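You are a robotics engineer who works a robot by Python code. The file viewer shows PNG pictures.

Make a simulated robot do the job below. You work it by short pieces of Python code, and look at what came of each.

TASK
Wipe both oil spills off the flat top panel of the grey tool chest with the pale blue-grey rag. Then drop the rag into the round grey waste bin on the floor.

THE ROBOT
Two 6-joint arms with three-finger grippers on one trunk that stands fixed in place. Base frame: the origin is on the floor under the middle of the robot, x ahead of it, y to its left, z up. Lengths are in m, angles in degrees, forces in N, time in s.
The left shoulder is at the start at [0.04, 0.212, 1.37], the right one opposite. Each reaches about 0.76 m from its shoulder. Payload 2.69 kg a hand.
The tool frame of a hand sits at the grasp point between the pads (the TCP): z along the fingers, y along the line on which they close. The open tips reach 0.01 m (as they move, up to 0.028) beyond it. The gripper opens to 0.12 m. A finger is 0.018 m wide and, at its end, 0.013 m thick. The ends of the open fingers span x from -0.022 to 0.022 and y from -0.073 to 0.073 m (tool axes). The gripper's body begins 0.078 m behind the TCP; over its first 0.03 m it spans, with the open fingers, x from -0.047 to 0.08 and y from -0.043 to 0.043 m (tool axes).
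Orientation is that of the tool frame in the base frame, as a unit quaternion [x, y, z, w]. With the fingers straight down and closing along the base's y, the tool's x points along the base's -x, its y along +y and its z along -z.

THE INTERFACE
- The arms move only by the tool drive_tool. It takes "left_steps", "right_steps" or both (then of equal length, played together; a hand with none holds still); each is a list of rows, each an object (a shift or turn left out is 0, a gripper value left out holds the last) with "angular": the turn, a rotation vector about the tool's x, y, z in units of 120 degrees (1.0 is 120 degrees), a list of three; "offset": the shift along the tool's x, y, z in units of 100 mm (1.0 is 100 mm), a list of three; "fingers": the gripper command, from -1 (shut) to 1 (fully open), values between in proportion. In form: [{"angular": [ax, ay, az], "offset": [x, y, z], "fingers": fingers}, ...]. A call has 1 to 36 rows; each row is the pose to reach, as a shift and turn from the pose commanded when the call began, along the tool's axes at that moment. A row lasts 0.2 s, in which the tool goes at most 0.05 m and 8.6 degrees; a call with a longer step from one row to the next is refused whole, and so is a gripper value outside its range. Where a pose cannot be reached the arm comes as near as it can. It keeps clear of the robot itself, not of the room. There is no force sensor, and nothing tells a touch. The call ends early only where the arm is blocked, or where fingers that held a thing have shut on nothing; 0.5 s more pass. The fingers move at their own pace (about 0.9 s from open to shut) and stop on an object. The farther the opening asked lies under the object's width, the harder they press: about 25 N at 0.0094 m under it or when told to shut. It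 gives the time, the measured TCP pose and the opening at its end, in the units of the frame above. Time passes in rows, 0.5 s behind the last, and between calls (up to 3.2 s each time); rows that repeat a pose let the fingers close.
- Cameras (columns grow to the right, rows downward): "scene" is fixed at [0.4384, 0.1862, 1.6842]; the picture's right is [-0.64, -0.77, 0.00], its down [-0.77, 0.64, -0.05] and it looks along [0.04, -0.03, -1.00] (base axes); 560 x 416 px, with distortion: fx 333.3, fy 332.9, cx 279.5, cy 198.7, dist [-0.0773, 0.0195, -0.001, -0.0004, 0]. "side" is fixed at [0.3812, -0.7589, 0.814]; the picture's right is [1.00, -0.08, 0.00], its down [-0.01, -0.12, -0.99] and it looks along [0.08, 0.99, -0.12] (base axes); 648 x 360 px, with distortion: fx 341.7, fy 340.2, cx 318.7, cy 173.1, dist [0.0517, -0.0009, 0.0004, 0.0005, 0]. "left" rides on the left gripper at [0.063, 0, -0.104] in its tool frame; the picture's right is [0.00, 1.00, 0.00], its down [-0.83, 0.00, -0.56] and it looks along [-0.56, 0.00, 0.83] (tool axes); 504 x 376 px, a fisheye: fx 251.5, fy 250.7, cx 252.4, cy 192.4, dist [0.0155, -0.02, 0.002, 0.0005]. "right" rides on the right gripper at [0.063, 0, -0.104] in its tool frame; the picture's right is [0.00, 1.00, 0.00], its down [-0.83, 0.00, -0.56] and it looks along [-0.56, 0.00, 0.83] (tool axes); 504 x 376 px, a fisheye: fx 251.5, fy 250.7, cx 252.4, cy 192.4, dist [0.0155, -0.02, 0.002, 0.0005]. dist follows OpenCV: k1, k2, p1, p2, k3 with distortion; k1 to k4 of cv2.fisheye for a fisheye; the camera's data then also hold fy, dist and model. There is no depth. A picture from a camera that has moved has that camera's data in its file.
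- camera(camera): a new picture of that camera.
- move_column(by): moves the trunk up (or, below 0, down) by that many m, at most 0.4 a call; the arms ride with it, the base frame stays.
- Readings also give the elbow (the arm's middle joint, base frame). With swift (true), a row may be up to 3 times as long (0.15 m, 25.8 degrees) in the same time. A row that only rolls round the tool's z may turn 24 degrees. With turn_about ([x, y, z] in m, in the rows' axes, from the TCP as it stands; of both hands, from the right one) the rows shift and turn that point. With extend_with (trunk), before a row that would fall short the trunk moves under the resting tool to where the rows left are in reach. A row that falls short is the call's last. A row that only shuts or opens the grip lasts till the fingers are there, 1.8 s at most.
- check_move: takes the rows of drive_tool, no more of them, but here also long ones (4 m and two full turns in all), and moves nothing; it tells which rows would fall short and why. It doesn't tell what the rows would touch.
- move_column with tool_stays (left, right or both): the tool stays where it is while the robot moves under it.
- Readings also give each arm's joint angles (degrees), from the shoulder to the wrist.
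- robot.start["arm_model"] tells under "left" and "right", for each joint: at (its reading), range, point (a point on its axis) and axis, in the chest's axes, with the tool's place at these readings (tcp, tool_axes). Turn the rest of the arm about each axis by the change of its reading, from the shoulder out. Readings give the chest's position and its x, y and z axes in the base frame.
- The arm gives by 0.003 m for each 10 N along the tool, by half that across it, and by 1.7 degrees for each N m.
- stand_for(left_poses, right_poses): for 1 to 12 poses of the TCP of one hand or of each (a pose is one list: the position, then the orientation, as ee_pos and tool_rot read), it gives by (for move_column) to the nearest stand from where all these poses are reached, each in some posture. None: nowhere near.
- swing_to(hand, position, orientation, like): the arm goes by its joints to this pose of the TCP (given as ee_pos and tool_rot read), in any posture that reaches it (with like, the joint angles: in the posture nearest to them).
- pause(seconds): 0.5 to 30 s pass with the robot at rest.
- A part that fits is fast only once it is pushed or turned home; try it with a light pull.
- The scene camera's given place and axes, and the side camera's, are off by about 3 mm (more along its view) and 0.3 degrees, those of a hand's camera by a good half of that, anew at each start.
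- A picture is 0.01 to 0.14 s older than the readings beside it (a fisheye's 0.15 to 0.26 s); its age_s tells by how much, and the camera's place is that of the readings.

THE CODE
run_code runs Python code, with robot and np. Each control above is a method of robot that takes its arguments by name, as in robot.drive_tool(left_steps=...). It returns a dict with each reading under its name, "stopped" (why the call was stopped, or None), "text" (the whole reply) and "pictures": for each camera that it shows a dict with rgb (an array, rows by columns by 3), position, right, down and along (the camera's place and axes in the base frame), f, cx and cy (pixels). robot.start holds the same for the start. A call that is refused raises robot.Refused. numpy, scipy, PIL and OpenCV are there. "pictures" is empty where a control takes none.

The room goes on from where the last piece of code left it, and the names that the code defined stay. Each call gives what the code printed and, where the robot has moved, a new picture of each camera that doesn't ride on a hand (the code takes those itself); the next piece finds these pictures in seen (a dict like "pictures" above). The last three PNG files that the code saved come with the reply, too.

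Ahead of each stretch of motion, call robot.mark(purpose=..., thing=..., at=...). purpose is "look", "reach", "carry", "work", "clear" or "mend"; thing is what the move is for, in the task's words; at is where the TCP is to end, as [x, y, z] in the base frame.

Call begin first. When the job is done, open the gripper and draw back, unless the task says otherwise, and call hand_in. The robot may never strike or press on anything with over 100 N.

Request:
begin()

```text
The code runs in /workdir/runs/start0.
time: 0.0
left_ee_pos: [0.2385, 0.3574, 1.0605]
left_tool_rot: [0.0, 1.0, 0.0, 0.0]
left_opening: 0.1198
left_joint angles: [-23.2, 88.4, 0.0, 134.2, 72.3, -74.7, 46.3]
left_elbow: [0.0606, 0.5038, 1.3543]
right_ee_pos: [0.4543, -0.2118, 0.9107]
right_tool_rot: [0.0, 1.0, -0.001, 0.001]
right_opening: 0.1202
right_joint angles: [30.7, 0.0, 0.0, 65.7, 0.0, -96.4, 0.0]
right_elbow: [0.2139, -0.2138, 1.1308]
trunk travel left (down, up): [-0.497, 0.0]
chest position: [-0.0006, 0.0004, 1.37]
chest axes: [[1.0, 0.0, -0.0002], [0.0, 1.0, -0.0002], [0.0002, 0.0002, 1.0]]
at 0 s; pictures: scene, side
```

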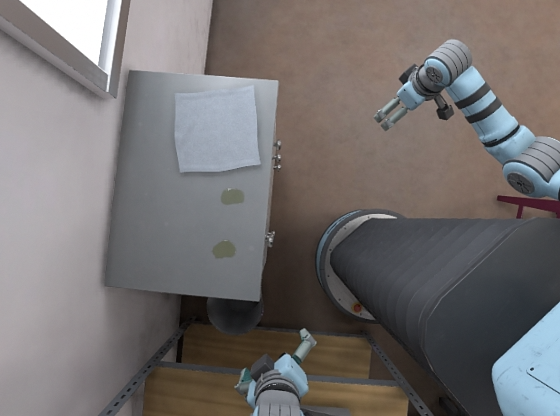

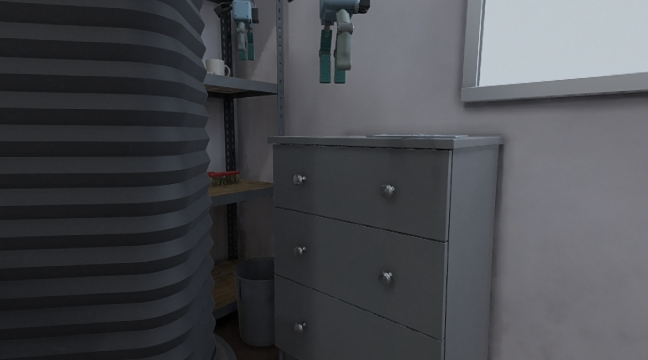

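```python
import cv2, json
from PIL import Image
print(robot.start.keys())
print(robot.start['text'])
print(json.dumps(robot.start['arm_model'],default=lambda o: np.array(o).tolist()))
P0={}
for c in ['scene','side','left','right']:
    r=robot.camera(camera=c)
    p=r['pictures'][c]; P0[c]=p
    print(c,{k:v for k,v in p.items() if k!='rgb'})
def save(name,rgb,s=2,crop=None):
    if crop is not None:
        x0,y0,x1,y1=crop; rgb=rgb[y0:y1,x0:x1]
    Image.fromarray(cv2.resize(np.ascontiguousarray(rgb),None,fx=s,fy=s,interpolation=cv2.INTER_CUBIC)).save(name)
save('scene.png',P0['scene']['rgb'],2.5)
save('left.png',P0['left']['rgb'],2)
save('right.png',P0['right']['rgb'],2)
```

```text
dict_keys(['stopped', 'text', 'time', 'left_ee_pos', 'left_tool_rot', 'left_opening', 'left_joint angles', 'left_elbow', 'right_ee_pos', 'right_tool_rot', 'right_opening', 'right_joint angles', 'right_elbow', 'trunk travel left (down, up)', 'chest position', 'chest axes', 'pictures', 'arm_model'])
time: 0.0
left_ee_pos: [0.2385, 0.3574, 1.0605]
left_tool_rot: [0.0, 1.0, 0.0, 0.0]
left_opening: 0.1198
left_joint angles: [-23.2, 88.4, 0.0, 134.2, 72.3, -74.7, 46.3]
left_elbow: [0.0606, 0.5038, 1.3543]
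right_ee_pos: [0.4543, -0.2118, 0.9107]
right_tool_rot: [0.0, 1.0, -0.001, 0.001]
right_opening: 0.1202
right_joint angles: [30.7, 0.0, 0.0, 65.7, 0.0, -96.4, 0.0]
right_elbow: [0.2139, -0.2138, 1.1308]
trunk travel left (down, up): [-0.497, 0.0]
chest position: [-0.0006, 0.0004, 1.37]
chest axes: [[1.0, 0.0, -0.0002], [0.0, 1.0, -0.0002], [0.0002, 0.0002, 1.0]]
{"left": {"at": [-23.21, 88.41, 0.0, 134.25, 72.31, -74.67, 46.3], "range": [[-66.0, 170.0], [-23.0, 147.0], [0.0, 0.0], [2.0, 144.0], [-164.0, 164.0], [-115.0, 115.0], [-172.0, 172.0]], "point": [[0.0398, 0.1472, 0.0001], [0.0398, 0.2118, 0.0001], [0.0388, 0.2997, -0.0021], [0.0621, 0.5049, -0.0182], [0.1306, 0.4714, -0.0465], [0.2387, 0.3581, -0.0895], [0.2387, 0.3581, -0.1445]], "axis": [[0.0, -1.0, -0.0002], [0.9191, 0.0001, -0.394], [0.0, 0.0, 0.0], [-0.3938, -0.0275, -0.9188], [-0.666, 0.6974, 0.2646], [-0.7232, -0.6906, 0.0], [0.0002, -0.0002, 1.0]], "slides": [false, false, false, false, false, false, false], "tcp": [0.2387, 0.3582, -0.3099], "tool_axes": [[-1.0, 0.0004, 0.0002], [0.0004, 1.0, 0.0002], [-0.0002, 0.0002, -1.0]]}, "right": {"at": [30.66, 0.0, 0.0, 65.72, 0.0, -96.38, 0.0], "range": [[-66.0, 170.0], [-23.0, 147.0], [0.0, 0.0], [2.0, 144.0], [-164.0, 164.0], [-115.0, 115.0], [-172.0, 172.0]], "point": [[0.0398, -0.1476, 0.0001], [0.0398, -0.2123, 0.0001], [0.0847, -0.2123, -0.0756], [0.2132, -0.2122, -0.2379], [0.2922, -0.2122, -0.257], [0.4536, -0.2122, -0.2389], [0.4537, -0.2122, -0.2939]], "axis": [[0.0, -1.0, -0.0002], [-0.8601, 0.0001, -0.5101], [0.0, 0.0, 0.0], [0.0, -1.0, -0.0002], [0.9938, 0.0, 0.1114], [0.0, -1.0, -0.0001], [0.0003, 0.0001, -1.0]], "slides": [false, false, false, false, false, false, false], "tcp": [0.4537, -0.2122, -0.4593], "tool_axes": [[-1.0, 0.0, -0.0003], [0.0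, 1.0, 0.0001], [0.0003, 0.0001, -1.0]]}}
scene {'position': array([0.4384, 0.1862, 1.6842]), 'right': array([-0.6404, -0.7681,  0.    ]), 'down': array([-0.7669,  0.6394, -0.0546]), 'along': array([ 0.0419, -0.0349, -0.9985]), 'f': 333.3, 'cx': 279.5, 'cy': 198.7, 'fy': 332.9, 'dist': array([-0.0773,  0.0195, -0.001 , -0.0004,  0.    ]), 'model': 'radial', 'age_s': 0.038}
side {'position': array([ 0.3812, -0.7589,  0.814 ]), 'right': array([ 0.9967, -0.0814,  0.    ]), 'down': array([-0.0098, -0.1203, -0.9927]), 'along': array([ 0.0808,  0.9894, -0.1207]), 'f': 341.7, 'cx': 318.7, 'cy': 173.1, 'fy': 340.2, 'dist': array([ 0.0517, -0.0009,  0.0004,  0.0005,  0.    ]), 'model': 'radial', 'age_s': 0.032}
left {'position': array([0.1769, 0.3588, 1.1636]), 'right': array([ 0.006 ,  1.    , -0.0012]), 'down': array([ 0.8321, -0.0043,  0.5547]), 'along': array([ 0.5546, -0.0043, -0.8321]), 'f': 251.5, 'cx': 252.4, 'cy': 192.4, 'fy': 250.7, 'dist': array([ 0.0155, -0.02  ,  0.002 ,  0.0005]), 'model': 'fisheye', 'age_s': 0.192}
right {'position': array([ 0.3914, -0.2125,  1.0136]), 'right': array([-3.8e-03,  1.0e+00, -9.0e-04]), 'down': array([0.8316, 0.0036, 0.5555]), 'along': array([ 0.5555,  0.0014, -0.8316]), 'f': 251.5, 'cx': 252.4, 'cy': 192.4, 'fy': 250.7, 'dist': array([ 0.0155, -0.02  ,  0.002 ,  0.0005]), 'model': 'fisheye', 'age_s': 0.257}
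at 0 s; pictures: scene.png, left.png, right.png
```

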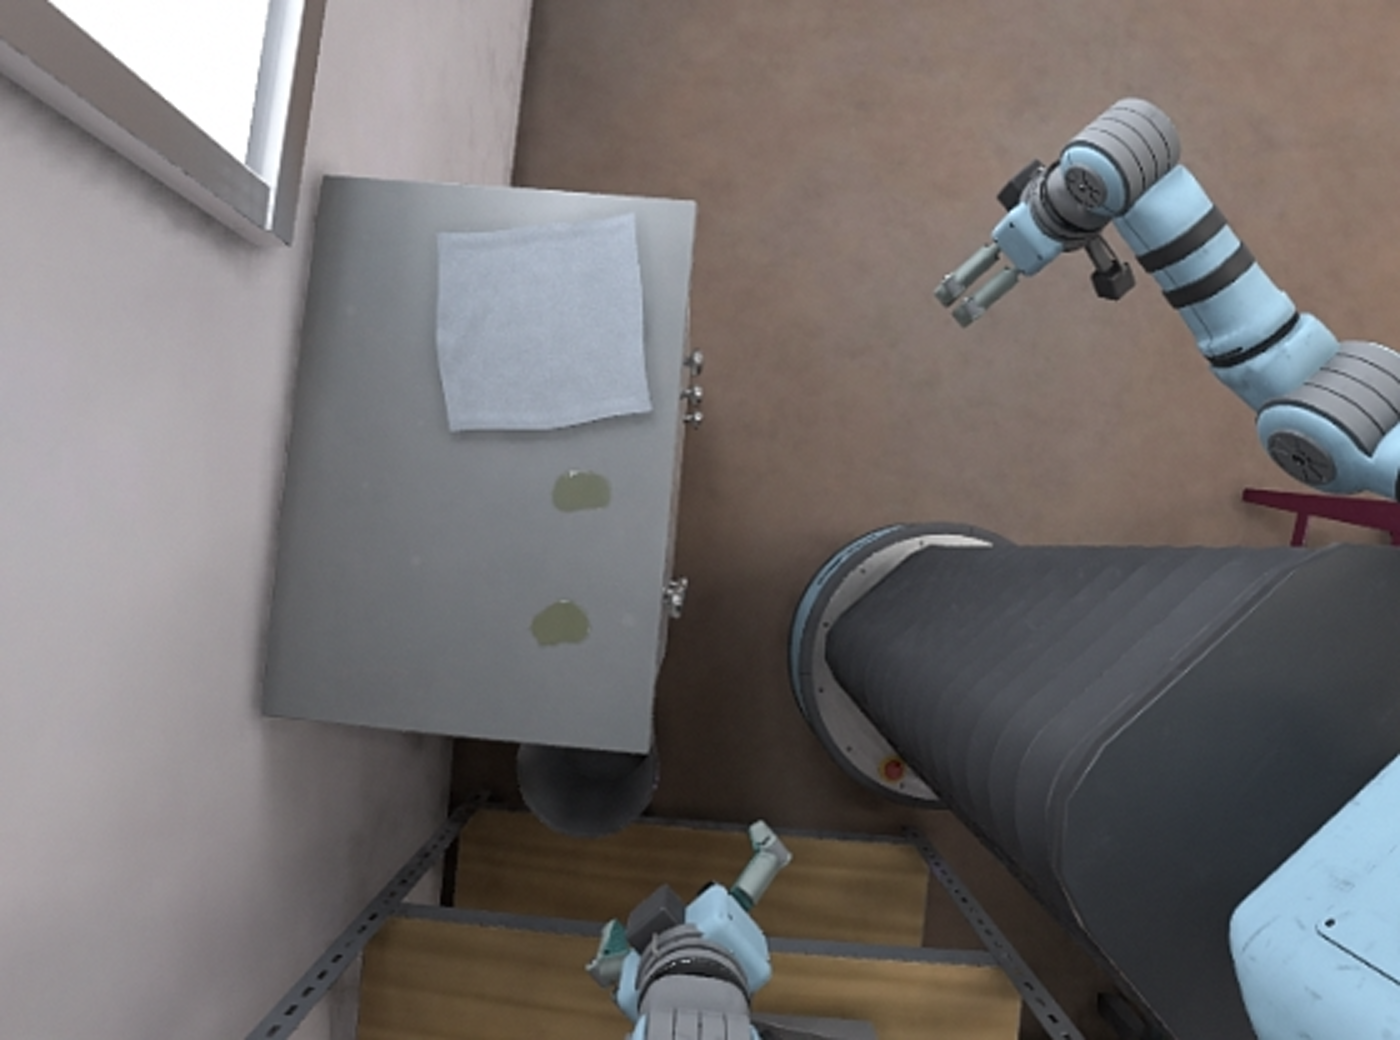

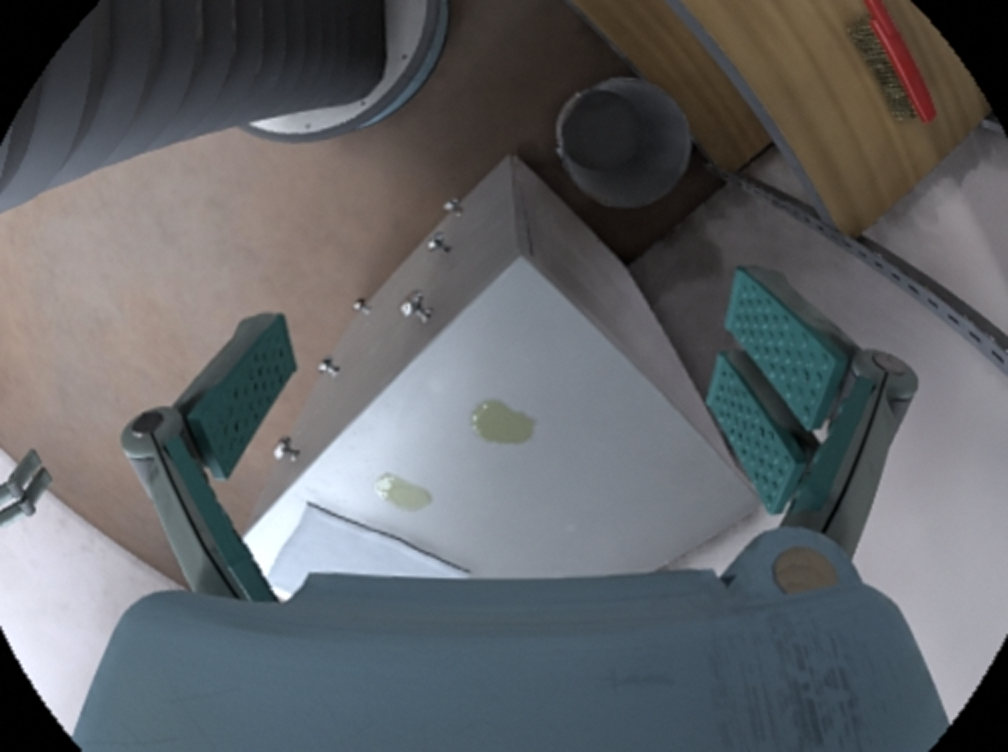

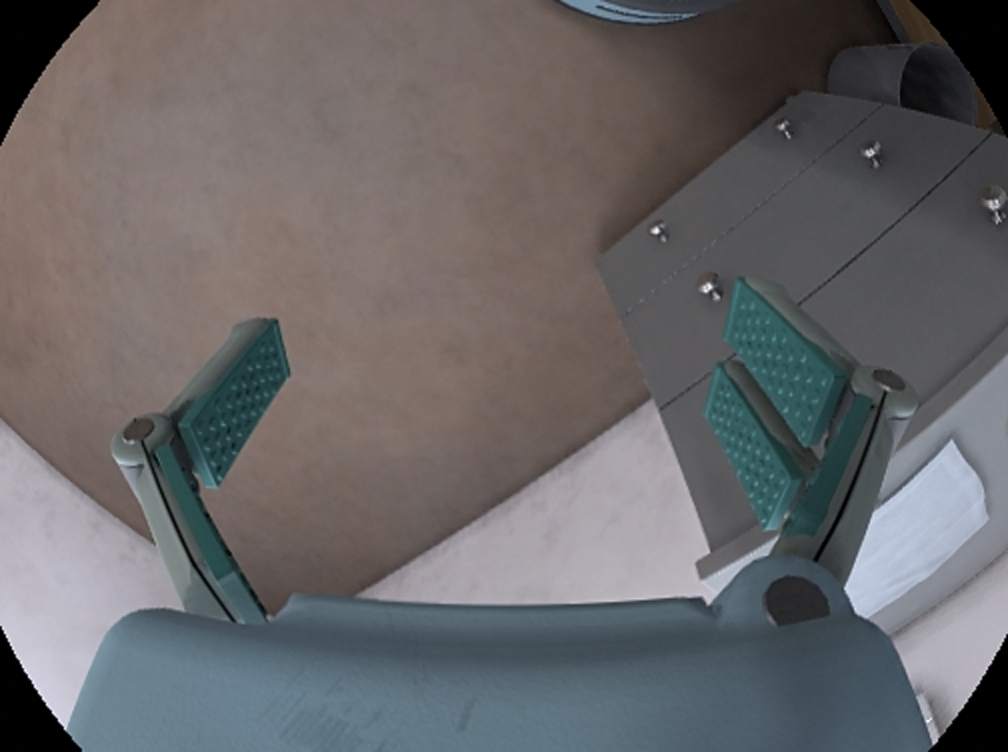

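```python
from scipy.spatial.transform import Rotation as R
from scipy.optimize import least_squares
def Kof(p): return np.array([[p['f'],0,p['cx']],[0,p['fy'],p['cy']],[0,0,1.]])
def Mof(p): return np.array([p['right'],p['down'],p['along']],float)
def ray(p,uv):
    uv=np.array(uv,float).reshape(1,1,2)
    if p['model']=='fisheye': n=cv2.fisheye.undistortPoints(uv,Kof(p),np.array(p['dist'],float))
    else: n=cv2.undistortPointsIter(uv,Kof(p),np.array(p['dist'],float),None,None,(3,100,1e-9))
    d=Mof(p).T@np.array([n[0,0,0],n[0,0,1],1.]); return d/np.linalg.norm(d)
def proj(p,X):
    X=np.atleast_2d(np.array(X,float)); c=(X-p['position'])@Mof(p).T
    if p['model']=='fisheye':
        r=np.hypot(c[:,0],c[:,1]); th=np.arctan2(r,c[:,2]); k=p['dist']
        td=th*(1+k[0]*th**2+k[1]*th**4+k[2]*th**6+k[3]*th**8)
        return np.stack([p['f']*td*c[:,0]/r+p['cx'],p['fy']*td*c[:,1]/r+p['cy']],1)
    return cv2.projectPoints(c.reshape(-1,1,3),np.zeros(3),np.zeros(3),Kof(p),np.array(p['dist'],float))[0].reshape(-1,2)
def onz(p,uv,z):
    d=ray(p,uv); return p['position']+d*(z-p['position'][2])/d[2]
def tri(obs):
    A=np.zeros((3,3));b=np.zeros(3)
    for p,uv in obs:
        d=ray(p,uv);Q=np.eye(3)-np.outer(d,d);A+=Q;b+=Q@p['position']
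    X=np.linalg.solve(A,b)
    return X,[np.round(proj(p,X)[0]-uv,1) for p,uv in obs]
def zoom(name,p,crop,s=5,gamma=1.0,step=10,pts=None):
    x0,y0,x1,y1=crop
    im=p['rgb'][y0:y1,x0:x1]
    im=(255*(im/255.)**gamma).astype(np.uint8)
    im=cv2.resize(im,None,fx=s,fy=s,interpolation=cv2.INTER_CUBIC)
    for x in range((x0//step+1)*step,x1,step):
        X=int((x-x0+.5)*s); cv2.line(im,(X,0),(X,8),(255,255,0),1)
        if x%(2*step)==0: cv2.putText(im,str(x),(X-12,20),0,0.4,(255,255,0),1)
    for y in range((y0//step+1)*step,y1,step):
        Y=int((y-y0+.5)*s); cv2.line(im,(0,Y),(8,Y),(255,255,0),1)
        if y%(2*step)==0: cv2.putText(im,str(y),(10,Y+4),0,0.4,(255,255,0),1)
    if pts is not None:
        for u,v in proj(p,pts):
            cv2.circle(im,(int((u-x0+.5)*s),int((v-y0+.5)*s)),2,(255,0,0),-1)
    Image.fromarray(im).save(name)
zoom('a.png',P0['side'],(200,90,530,360),4,0.6)
zoom('b.png',P0['scene'],(90,55,320,350),4,0.8)
zoom('c.png',P0['left'],(110,20,400,310),4,0.8)
```

```text
at 0 s; pictures: a.png, b.png, c.png
```

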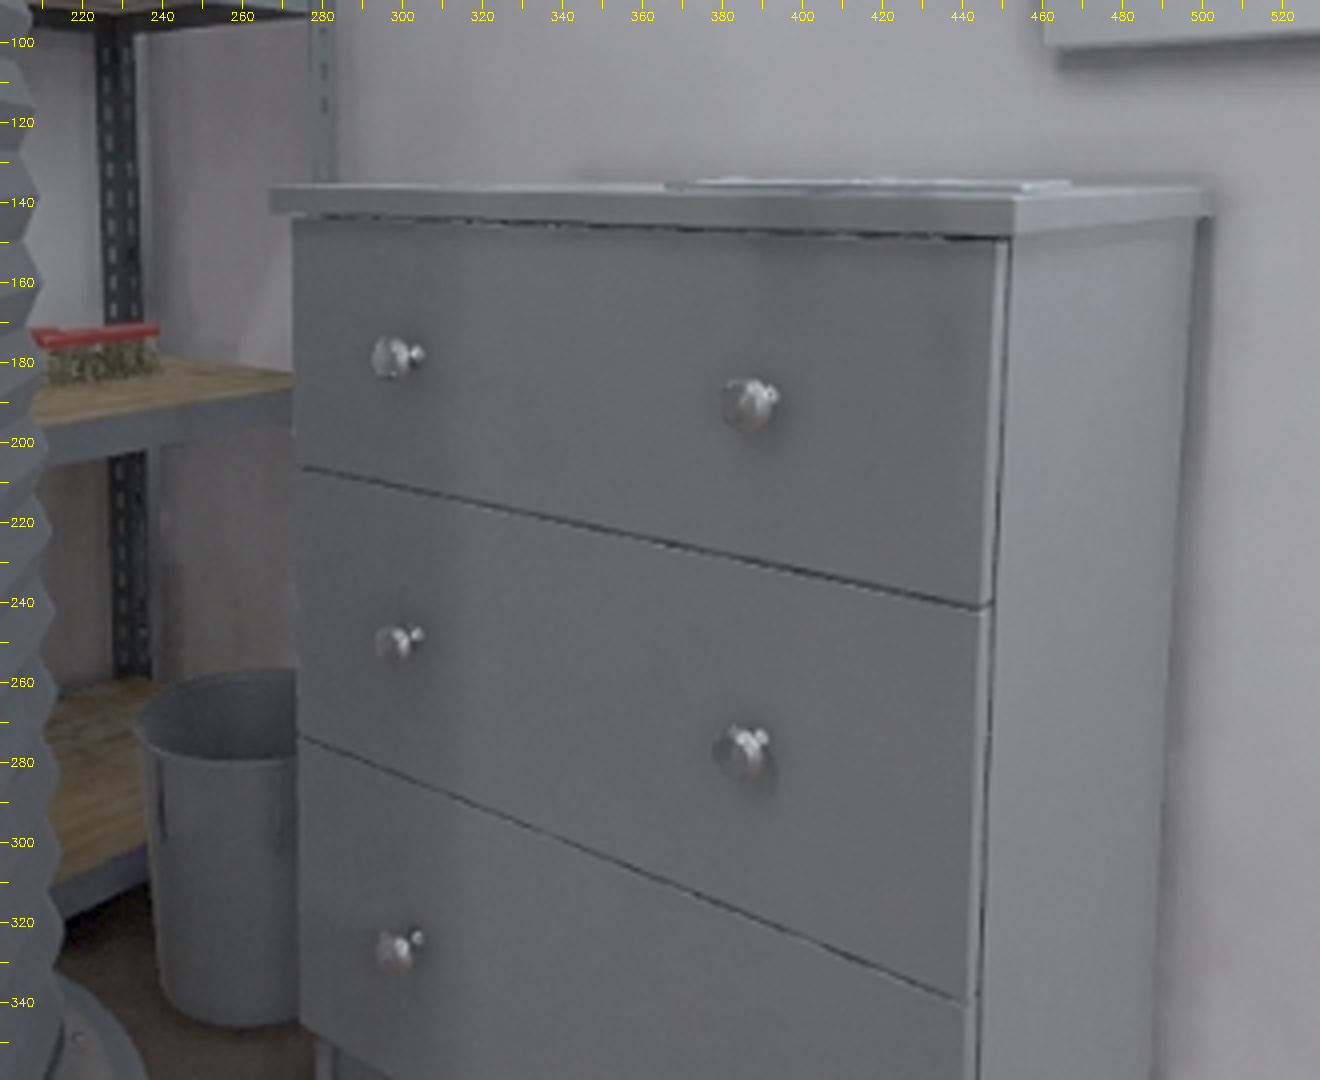

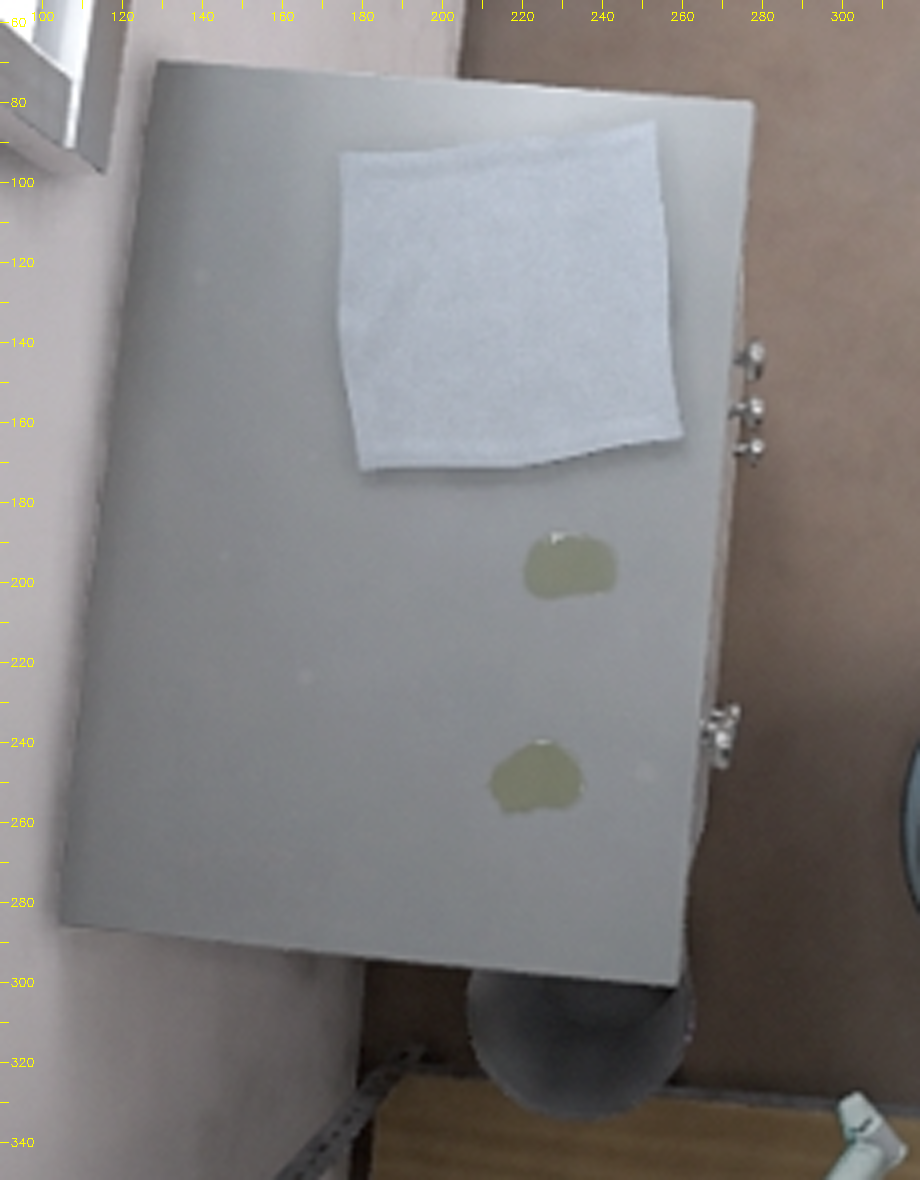

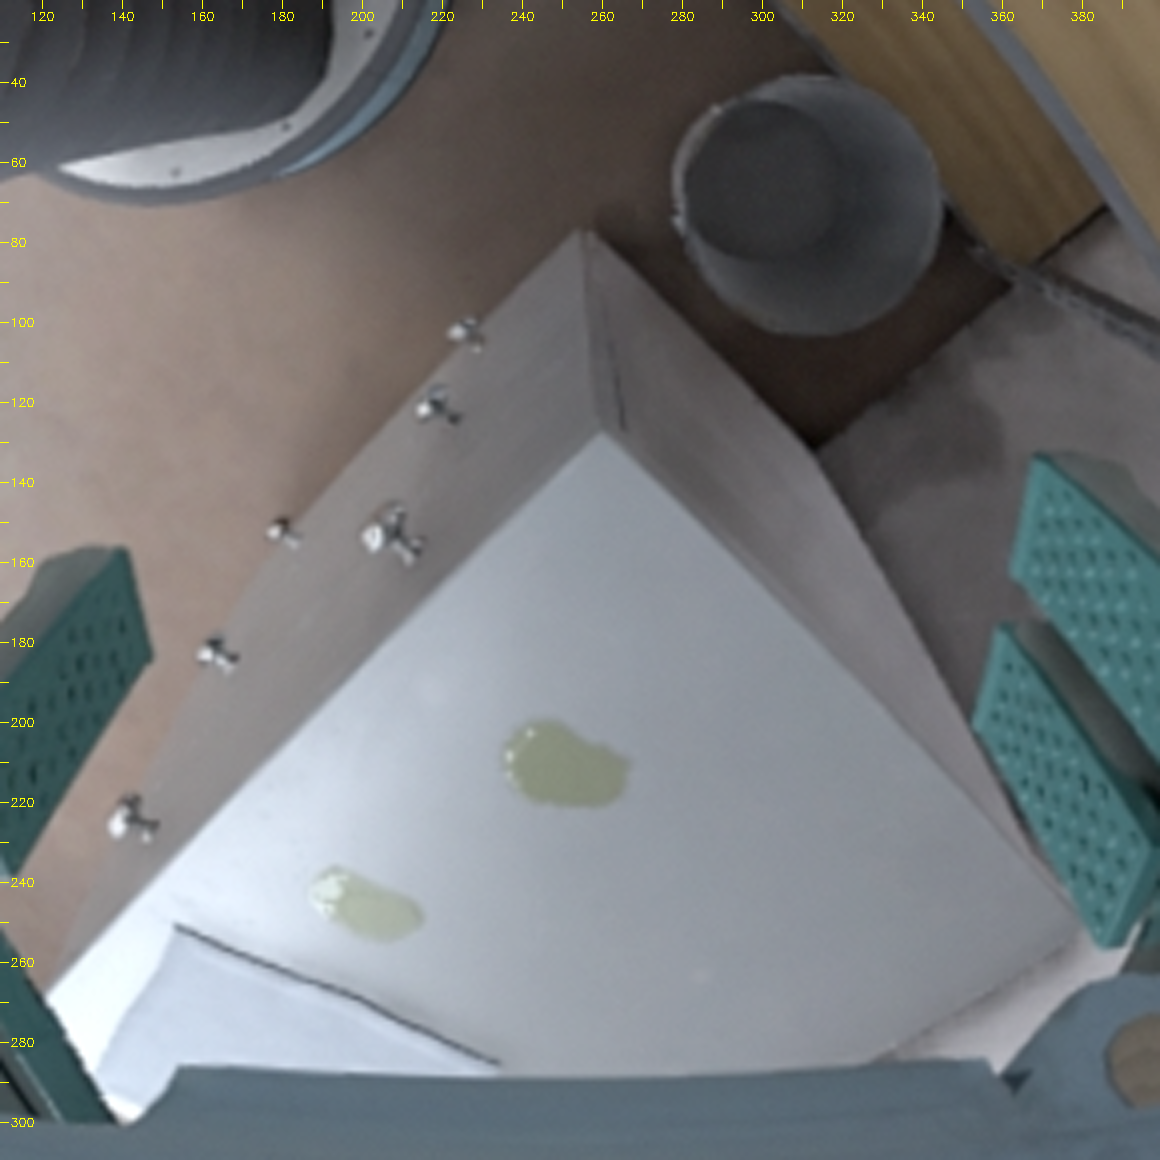

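```python
S,D,L,Rr=P0['scene'],P0['side'],P0['left'],P0['right']
def z_(crop0,s,X,Y): return (crop0[0]+X/s-.5,crop0[1]+Y/s-.5)
sd=lambda X,Y:z_((200,90),4,X,Y); sc=lambda X,Y:z_((90,55),4,X,Y); lf=lambda X,Y:z_((110,20),4,X,Y)
np.set_printoptions(precision=4,suppress=True,linewidth=150)
print('FL',tri([(S,sc(678,987)),(D,sd(271,187)),(L,lf(603,431))]))
print('FL',tri([(S,sc(678,987)),(D,sd(271,187))]))
print('FL',tri([(S,sc(678,987)),(L,lf(603,431))]))
print('FR',tri([(S,sc(753,102)),(D,sd(1014,198))]))
print('BR',tri([(S,sc(157,60)),(D,sd(1213,189))]))
print('sp2',tri([(S,sc(537,779)),(L,lf(564,767))]))
print('sp1',tri([(S,sc(570,566)),(L,lf(366,905))]))
print('ragc',tri([(S,sc(683,436)),(L,lf(175,927)),(Rr,(475.5,219.5))]))
print('ragc',tri([(S,sc(683,436)),(D,sd(666,184))]))
zoom('a.png',Rr,(330,170,504,340),6,0.8)
zoom('b.png',D,(350,120,510,160),8,0.7)
zoom('c.png',D,(190,0,400,140),6,0.6)
```

```text
FL (array([0.3029, 0.3701, 0.7989]), [array([-0.2, -0.4]), array([-0.8,  0.1]), array([0.4, 1.1])])
FL (array([0.3037, 0.3704, 0.7994]), [array([-0.5, -0.5]), array([-0.6, -0.1])])
FL (array([0.3015, 0.37  , 0.7983]), [array([ 0.2, -0.1]), array([0.3, 0.1])])
FR (array([ 0.7272, -0.0489,  0.7986]), [array([0.1, 0.7]), array([ 0.9, -0.3])])
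BR (array([1.0223, 0.2473, 0.7973]), [array([0. , 0.3]), array([ 0.2, -0.1])])
sp2 (array([0.4668, 0.3544, 0.7932]), [array([ 0.5, -0.2]), array([0.7, 0.2])])
sp1 (array([0.5626, 0.2472, 0.7917]), [array([ 0.5, -0.1]), array([0.6, 0.2])])
ragc (array([0.5799, 0.134 , 0.8014]), [array([0.3, 0.1]), array([0.3, 1.2]), array([-0.4, -1.3])])
ragc (array([0.5797, 0.1348, 0.804 ]), [array([0.1, 0.2]), array([ 0.2, -0. ])])
at 0 s; pictures: a.png, b.png, c.png
```

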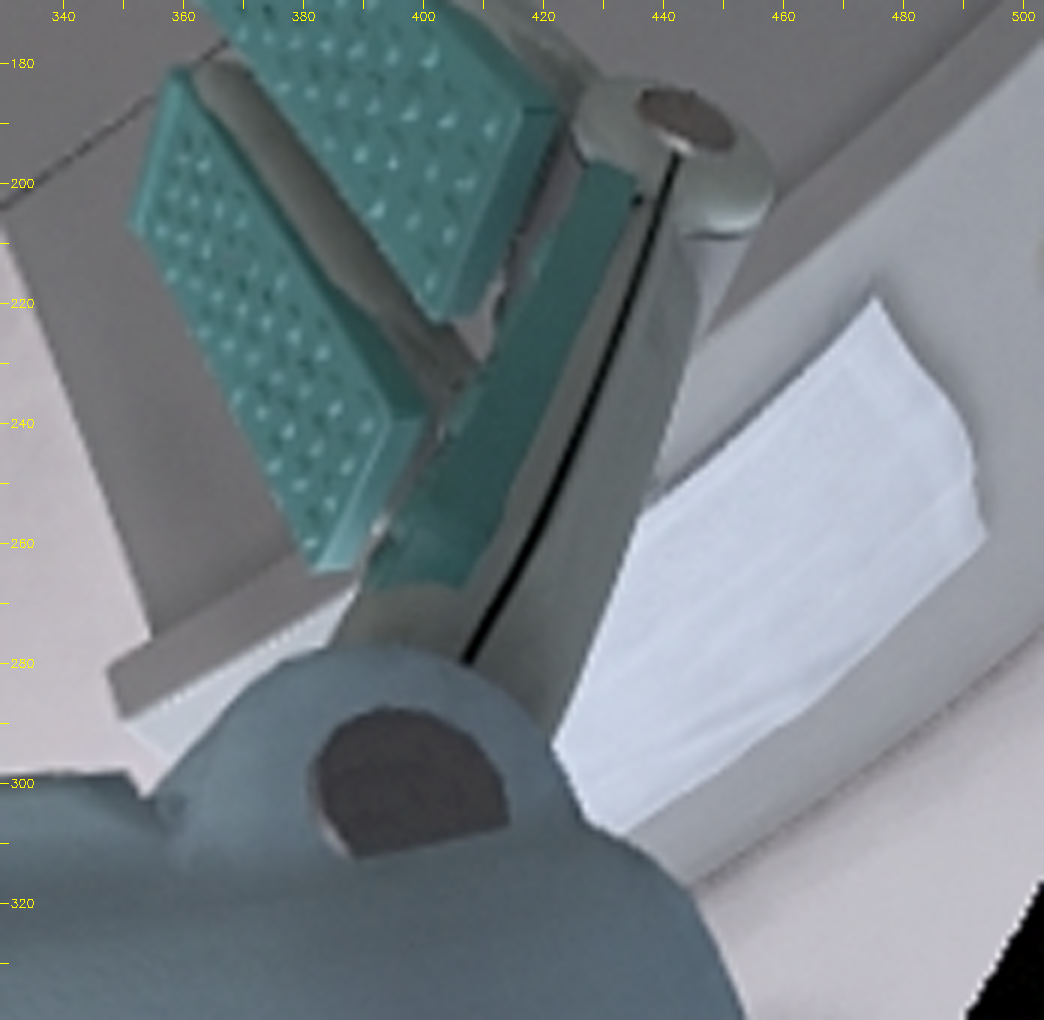

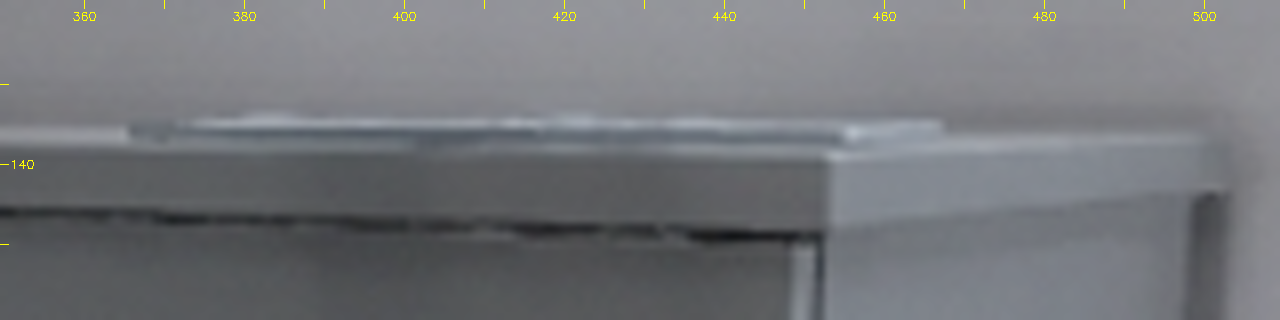

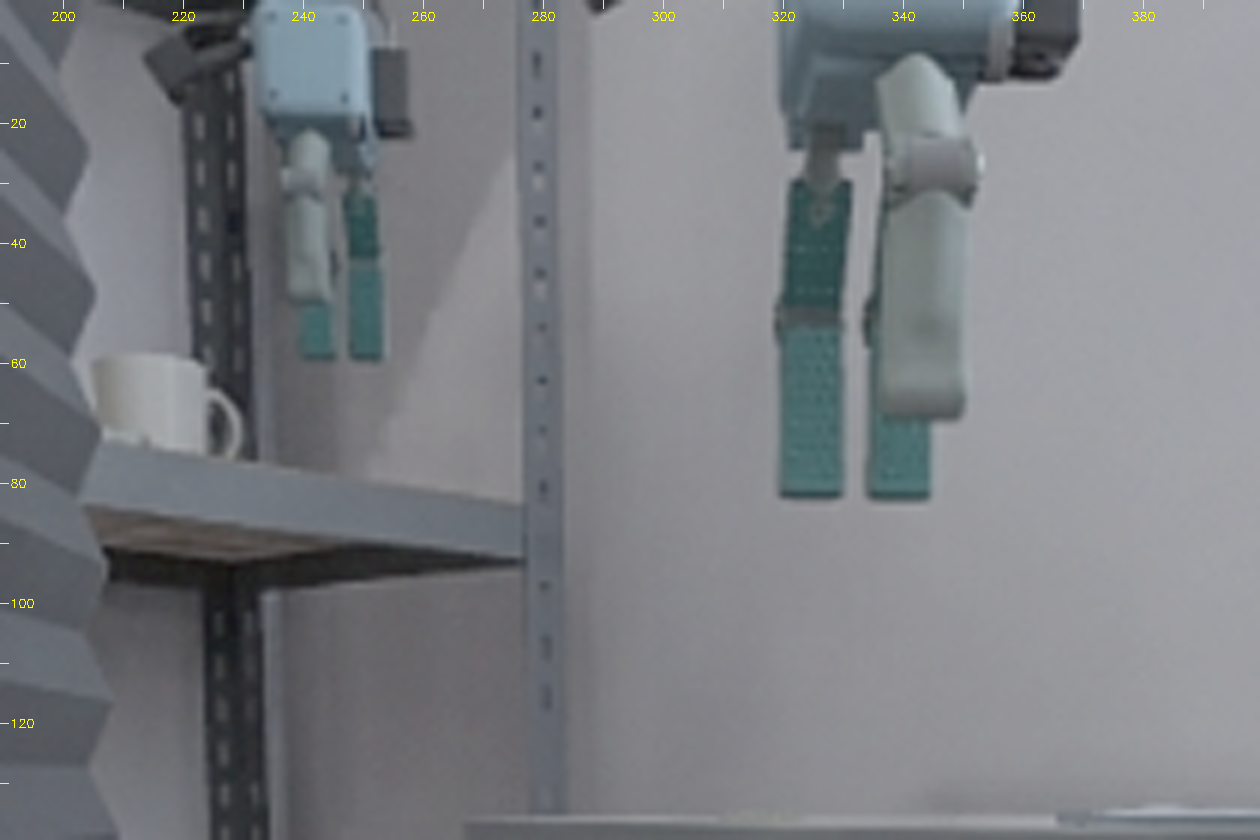

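```python
print(proj(D,[[0.4543-0.013,-0.2118+0.06,0.9007],[0.4543+0.013,-0.2118+0.06,0.9007],[0.4543,-0.2118-0.06,0.9007]]))
print([z_((190,0),6,*a) for a in [(811,494),(899,495),(922,419)]])
print(proj(D,[[0.2385-0.013,0.3574+0.06,1.0505],[0.2385+0.013,0.3574+0.06,1.0505],[0.2385,0.3574-0.06,1.0505]]))
print([z_((190,0),6,*a) for a in [(317,359),(366,360),(308,302)]])
print('FR',tri([(S,sc(753,102)),(D,sd(1014,198)),(Rr,z_((330,170),6,120,718))]))
print('FR',tri([(S,sc(753,102)),(Rr,z_((330,170),6,120,718))]))
ZT=0.798
rag=np.array([onz(S,sc(*a),0.803) for a in [(341,153),(655,121),(683,436),(360,470)]]);print('rag',rag,rag.mean(0),[np.linalg.norm(rag[i]-rag[i-1]) for i in range(4)])
top=np.array([onz(S,sc(*a),ZT) for a in [(678,987),(753,102),(157,60),(61,925)]]);print('top',top)
def spill(p,thr=8):
    im=p['rgb'].astype(float); m=((im[...,0]+im[...,1])/2-im[...,2]>thr)&(im[...,1]>=im[...,0]-3)
    n,lab,st,cen=cv2.connectedComponentsWithStats(m.astype(np.uint8))
    out=[]
    for i in range(1,n):
        if st[i,4]>40:
            vv,uu=np.nonzero(lab==i); X=np.array([onz(p,(u,v),ZT) for u,v in zip(uu,vv)])
            out.append(X)
    return out
U=(top[1]-top[0]);U/=np.linalg.norm(U); V=np.array([-U[1],U[0],0]); print(U,V)
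def uv(X): X=np.array(X)-top[0]; return np.stack([X@U,X@V],-1)
SP=spill(S)
for X in SP: print(len(X),X.mean(0),uv(X).mean(0),uv(X).min(0),uv(X).max(0))
for X in spill(L): print('L',len(X),X.mean(0),uv(X).mean(0),uv(X).min(0),uv(X).max(0))
print(uv(rag),uv(top))
# bin
rimL=[lf(*a) for a in [(672,190),(700,122),(810,75),(900,108),(943,195),(905,290),(810,335),(720,295)]]
rimS=[sc(*a) for a in [(468,1000),(490,1072),(580,1118),(660,1088),(694,1015)]]
rimD=[sd(*a) for a in [(134,722),(170,755),(250,764),(200,679),(280,669)]]
def res(q):
    r=[]
    t=np.linspace(0,2*np.pi,720); C=np.stack([q[0]+q[3]*np.cos(t),q[1]+q[3]*np.sin(t),q[2]+0*t],1)
    for p,pts in [(L,rimL),(S,rimS),(D,rimD)]:
        pc=proj(p,C)
        for a in pts: r.append(np.min(np.linalg.norm(pc-a,axis=1)))
    return r
o=least_squares(res,[0.25,0.6,0.3,0.11],diff_step=1e-3);print('bin',o.x,np.round(o.fun,1),uv(o.x[:3]))
BIN=o.x
```

```text
[[324.7537  81.4903]
 [339.6182  81.6487]
 [342.6026  69.0045]]
[(324.66666666666663, 81.83333333333333), (339.33333333333337, 82.0), (343.16666666666663, 69.33333333333333)]
[[241.7559  58.6748]
 [249.8661  58.8663]
 [240.4602  50.0432]]
[(242.33333333333334, 59.333333333333336), (250.5, 59.5), (240.83333333333334, 49.833333333333336)]
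FR (array([ 0.727 , -0.0513,  0.7965]), [array([0.9, 0.5]), array([1.2, 0.7]), array([1.5, 0.9])])
FR (array([ 0.7311, -0.0516,  0.7917]), [array([-0.,  0.]), array([-0.,  0.])])
rag [[0.8817 0.1894 0.803 ]
 [0.7599 0.0112 0.803 ]
 [0.5805 0.1346 0.803 ]
 [0.7019 0.3152 0.803 ]] [0.731  0.1626 0.803 ] [np.float64(0.21943972913281556), np.float64(0.21591129865625502), np.float64(0.21778319202929072), np.float64(0.2176524200265253)]
top [[ 0.3017  0.3706  0.798 ]
 [ 0.7291 -0.0499  0.798 ]
 [ 1.0225  0.247   0.798 ]
 [ 0.5961  0.6673  0.798 ]]
[ 0.7128 -0.7014  0.    ] [0.7014 0.7128 0.    ]
204 [0.562  0.2484 0.798 ] [0.2713 0.0955] [0.2543 0.0682] [0.2885 0.1196]
266 [0.4672 0.3547 0.798 ] [0.1292 0.1048] [0.1093 0.0769] [0.1514 0.1333]
L 375 [0.4634 0.3528 0.798 ] [0.1278 0.1008] [0.1087 0.0752] [0.1497 0.1284]
L 74 [0.5582 0.247  0.798 ] [0.2696 0.0918] [0.2591 0.0778] [0.2806 0.106 ]
[[0.5405 0.2777]
 [0.5788 0.0652]
 [0.3643 0.0273]
 [0.3241 0.2412]] [[0.     0.    ]
 [0.5996 0.    ]
 [0.6005 0.4175]
 [0.0018 0.418 ]]
bin [0.2661 0.5675 0.2728 0.1193] [1.7 1.6 0.3 0.7 0.3 1.4 0.5 1.1 1.5 1.  0.4 1.  1.4 1.1 0.8 0.2 0.2 0.1] [-0.1634  0.1153]
at 0 s; pictures: none, as the robot has not moved
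```

```python
st=robot.start
def Tof(r,h): return np.array(r[h+'_ee_pos']),R.from_quat(r[h+'_tool_rot'])
pR,qR=Tof(st,'right')
def ontoolx(p,pos,rot,uv_,x):
    o=rot.inv().apply(p['position']-pos); d=rot.inv().apply(ray(p,uv_)); return o+d*(x-o[0])/d[0]
r6=lambda X,Y:z_((330,170),6,X,Y)
for x in (0.022,0.025,0.028,0.031):
    print(x,'base',ontoolx(Rr,pR,qR,r6(410,790),x),'mid',ontoolx(Rr,pR,qR,r6(686,118),x))
print('pad tip',ontoolx(Rr,pR,qR,(369.5,138),0.022),'pad root',ontoolx(Rr,pR,qR,r6(522,108),0.022))
print('thumb mid',ontoolx(Rr,pR,qR,(69,214.5),0.011),'tip',ontoolx(Rr,pR,qR,(139,159),0.009))
AM=st['arm_model']['left']
def fk(q,chest=np.array([0,0,1.37]),AM=AM):
    Rm=np.eye(3);t=np.zeros(3);pts=[]
    for i in range(7):
        a=np.array(AM['axis'][i]);p=np.array(AM['point'][i])
        pts.append(Rm@p+t+chest)
        if np.linalg.norm(a)<.5: continue
        Ri=R.from_rotvec(a/np.linalg.norm(a)*np.radians(q[i]-AM['at'][i])).as_matrix()
        t=t+Rm@(p-Ri@p);Rm=Rm@Ri
    return Rm@np.array(AM['tcp'])+t+chest,Rm@np.array(AM['tool_axes']).T,np.array(pts)
IDX=[0,1,3,4,5,6];RG=np.array(AM['range'])[IDX]
def ik(pos,rot,cz,q0):
    ch=np.array([0,0,cz])
    def f(x):
        q=np.zeros(7);q[IDX]=x;p,M,_=fk(q,ch)
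        return np.r_[(p-pos)*10,(R.from_matrix(M)*rot.inv()).as_rotvec()]
    o=least_squares(f,np.clip(np.array(q0,float)[IDX],RG[:,0]+.01,RG[:,1]-.01),bounds=(RG[:,0],RG[:,1]))
    q=np.zeros(7);q[IDX]=o.x
    return q,np.linalg.norm(o.fun)
zoom('a.png',S,(90,280,450,416),3.5,0.7)
zoom('b.png',L,(270,0,504,200),5,0.7)
zoom('c.png',D,(150,0,400,360),3,0.6)
```

```text
0.022 base [ 0.022   0.0282 -0.0808] mid [ 0.022   0.0712 -0.0393]
0.025 base [ 0.025   0.026  -0.0825] mid [ 0.025   0.0659 -0.044 ]
0.028 base [ 0.028   0.0239 -0.0841] mid [ 0.028   0.0606 -0.0487]
0.031 base [ 0.031   0.0217 -0.0857] mid [ 0.031   0.0553 -0.0534]
pad tip [0.022  0.058  0.0077] pad root [ 0.022   0.0575 -0.0384]
thumb mid [ 0.011  -0.072  -0.0412] tip [ 0.009  -0.0604  0.0094]
at 0 s; pictures: a.png, b.png, c.png
```

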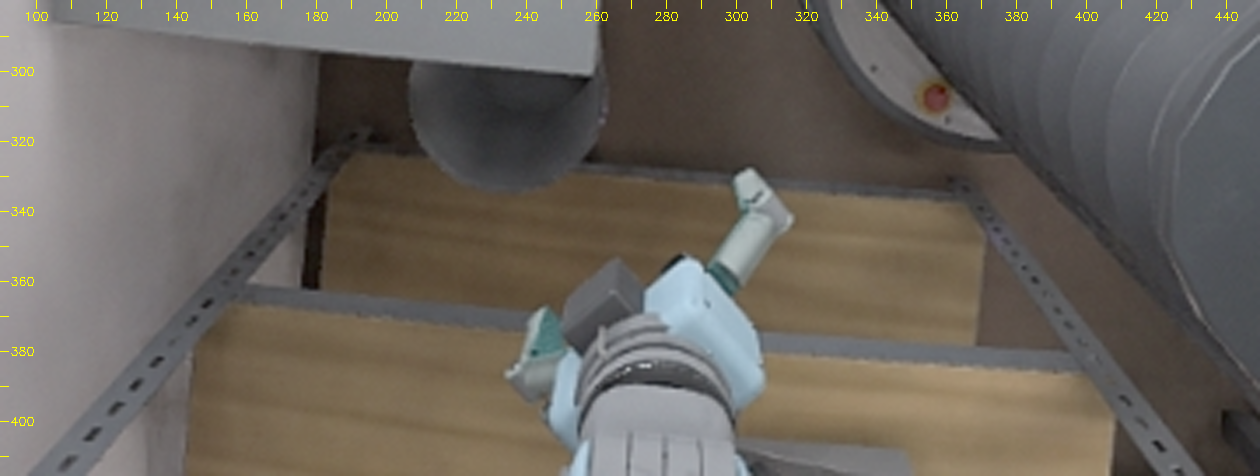

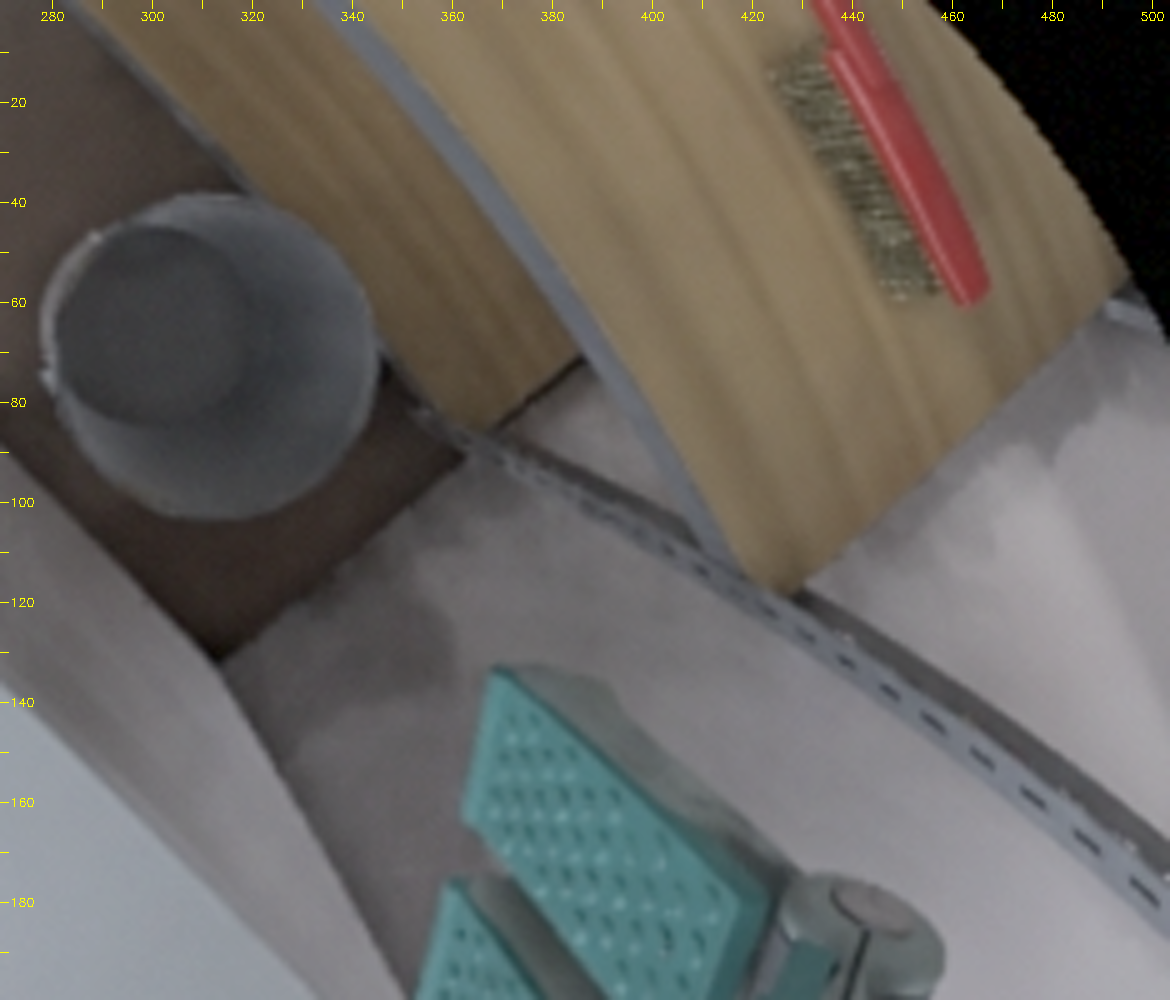

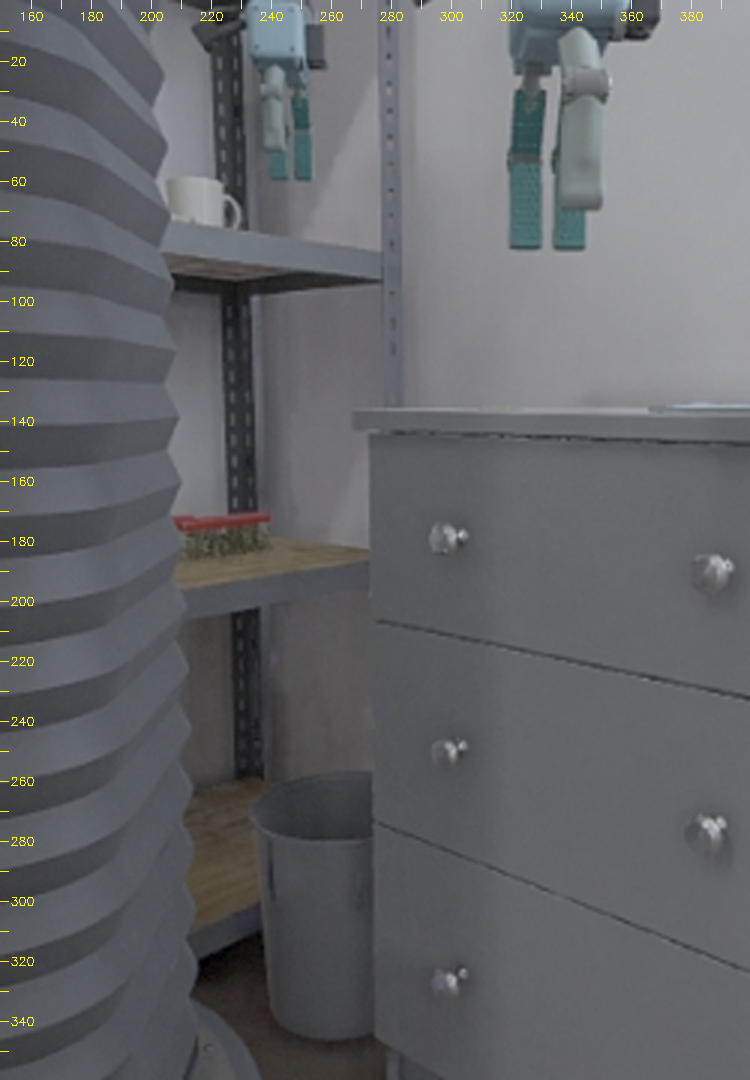

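```python
s35=lambda X,Y:z_((90,280),3.5,X,Y); l5=lambda X,Y:z_((270,0),5,X,Y); d3=lambda X,Y:z_((150,0),3,X,Y)
X,e=tri([(S,s35(226,303)),(L,l5(752,578))]);print('mid shelf top corner',X,uv(X),e)
X,e=tri([(S,s35(250,284)),(L,l5(697,542))]);print('mid shelf bottom corner',X,uv(X),e)
for a in [(364,132),(955,180)]:
    X=onz(S,s35(*a),0);print('post foot',X,uv(X))
def onu(p,px,u):
    d=ray(p,px);o=p['position'];return o+d*(u-(o-top[0])@U)/(d@U)
for u in (-0.30,-0.33):
  for a in [(380,252),(165,222),(370,560),(188,592)]:
    X=onu(D,d3(*a),u);print(u,a,X,uv(X))
print('elbow',uv(st['left_elbow']),'shoulder',uv([0.04,0.212,0]))
def ori(yaw,tilt,roll=0,spin=0):
    # fingers down, tipped forward by tilt along heading yaw
    return R.from_euler('z',yaw,degrees=True)*R.from_euler('x',roll,degrees=True)*R.from_euler('y',-tilt,degrees=True)*R.from_quat([0,1,0,0])*R.from_euler('z',spin,degrees=True)
q0=np.array(st['left_joint angles'])
diag=(rag[0]-rag[2]);diag/=np.linalg.norm(diag);print(np.degrees(np.arctan2(diag[1],diag[0])))
for d in (0.08,0.10,0.12):
  for tilt in (20,25,30,35,40):
    for cz in (1.05,1.12):
        o=ori(-5,tilt); tip=rag[2]+diag*d; pos=tip-o.apply([0.022,0,0.026])+o.apply([0.022,0,0])*[1,1,0]
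        q,e=ik(pos,o,cz,[60,30,0,50,30,-60,0])
        if e<0.01: print(d,tilt,cz,pos,np.round(q,0),fk(q,np.array([0,0,cz]))[2][3])
```

```text
mid shelf top corner [0.3208 0.8407 0.549 ] [-0.3161  0.3485] [array([ 0.3, -0.8]), array([ 0.8, -0.2])]
mid shelf bottom corner [0.3156 0.8374 0.4938] [-0.3175  0.3425] [array([ 0.8, -1.5]), array([ 1.6, -0.2])]
post foot [0.3263 0.8437 0.    ] [-0.3142  0.3545]
post foot [-0.272   0.2346  0.    ] [-0.3135 -0.4993]
-0.3 (380, 252) [0.3197 0.8167 1.0275] [-0.3     0.3306]
-0.3 (165, 222) [0.0711 0.564  1.0245] [-0.3    -0.0239]
-0.3 (370, 560) [0.2981 0.7947 0.5662] [-0.3     0.2998]
-0.3 (188, 592) [0.0783 0.5714 0.5634] [-0.3    -0.0136]
-0.33 (380, 252) [0.3181 0.8578 1.0331] [-0.33    0.3588]
-0.33 (165, 222) [0.063  0.5986 1.03  ] [-0.33  -0.005]
-0.33 (370, 560) [0.2959 0.8353 0.5598] [-0.33    0.3272]
-0.33 (188, 592) [0.0704 0.6061 0.5569] [-0.33    0.0056]
elbow [-0.2652 -0.0742] shoulder [-0.0752 -0.2966]
10.325446652152774
0.08 25 1.05 [0.6482 0.1499 0.8359] [ 70.  -6.   0.  41.  -2. -86.   0.] [0.3233 0.1798 0.9768]
0.08 25 1.12 [0.6482 0.1499 0.8359] [ 65.  -6.   0.  34.  -3. -74.   0.] [0.3163 0.1807 1.0236]
0.08 30 1.05 [0.6462 0.15   0.8365] [ 63.  -7.   0.  54.  -3. -87.  -1.] [0.312  0.1783 0.9429]
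0.08 30 1.12 [0.6462 0.15   0.8365] [ 57.  -6.   0.  49.  -3. -76.  -1.] [0.3003 0.1793 0.9865]
0.08 35 1.05 [0.6443 0.1502 0.8369] [ 58.  -7.   0.  64.  -3. -86.  -1.] [0.3003 0.1768 0.9172]
0.08 35 1.12 [0.6443 0.1502 0.8369] [ 52.  -7.   0.  59.  -4. -75.  -1.] [0.2853 0.1782 0.9608]
0.08 40 1.05 [0.6425 0.1504 0.8371] [ 53.  -7.   0.  71.  -4. -84.  -2.] [0.288  0.1755 0.8957]
0.08 40 1.12 [0.6425 0.1504 0.8371] [ 47.  -7.   0.  66.  -4. -72.  -2.] [0.2705 0.1773 0.9403]
0.1 30 1.05 [0.6659 0.1536 0.8365] [ 69.  -6.   0.  40.  -2. -80.  -0.] [0.3226 0.1829 0.9732]
0.1 30 1.12 [0.6659 0.1536 0.8365] [ 65.  -5.   0.  32.  -2. -68.  -0.] [0.3165 0.1839 1.0233]
0.1 35 1.05 [0.664  0.1538 0.8369] [ 62.  -6.   0.  53.  -2. -81.  -1.] [0.3111 0.1818 0.9396]
0.1 35 1.12 [0.664  0.1538 0.8369] [ 57.  -6.   0.  47.  -3. -69.  -1.] [0.3003 0.1829 0.9858]
0.1 40 1.05 [0.6622 0.154  0.8371] [ 57.  -6.   0.  62.  -3. -79.  -2.] [0.2992 0.1807 0.9142]
0.1 40 1.12 [0.6622 0.154  0.8371] [ 52.  -6.   0.  56.  -3. -68.  -2.] [0.2855 0.1822 0.9604]
0.12 35 1.05 [0.6837 0.1574 0.8369] [ 69.  -5.   0.  39.  -1. -73.  -1.] [0.3224 0.1862 0.9712]
0.12 35 1.12 [0.6837 0.1574 0.8369] [ 66.  -5.   0.  28.  -1. -59.  -1.] [0.3182 0.1872 1.0271]
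0.12 40 1.05 [0.6819 0.1575 0.8371] [ 62.  -5.   0.  51.  -2. -73.  -1.] [0.3107 0.1854 0.9375]
0.12 40 1.12 [0.6819 0.1575 0.8371] [ 58.  -5.   0.  43.  -2. -61.  -1.] [0.3015 0.1865 0.9874]
at 0 s; pictures: none, as the robot has not moved
```

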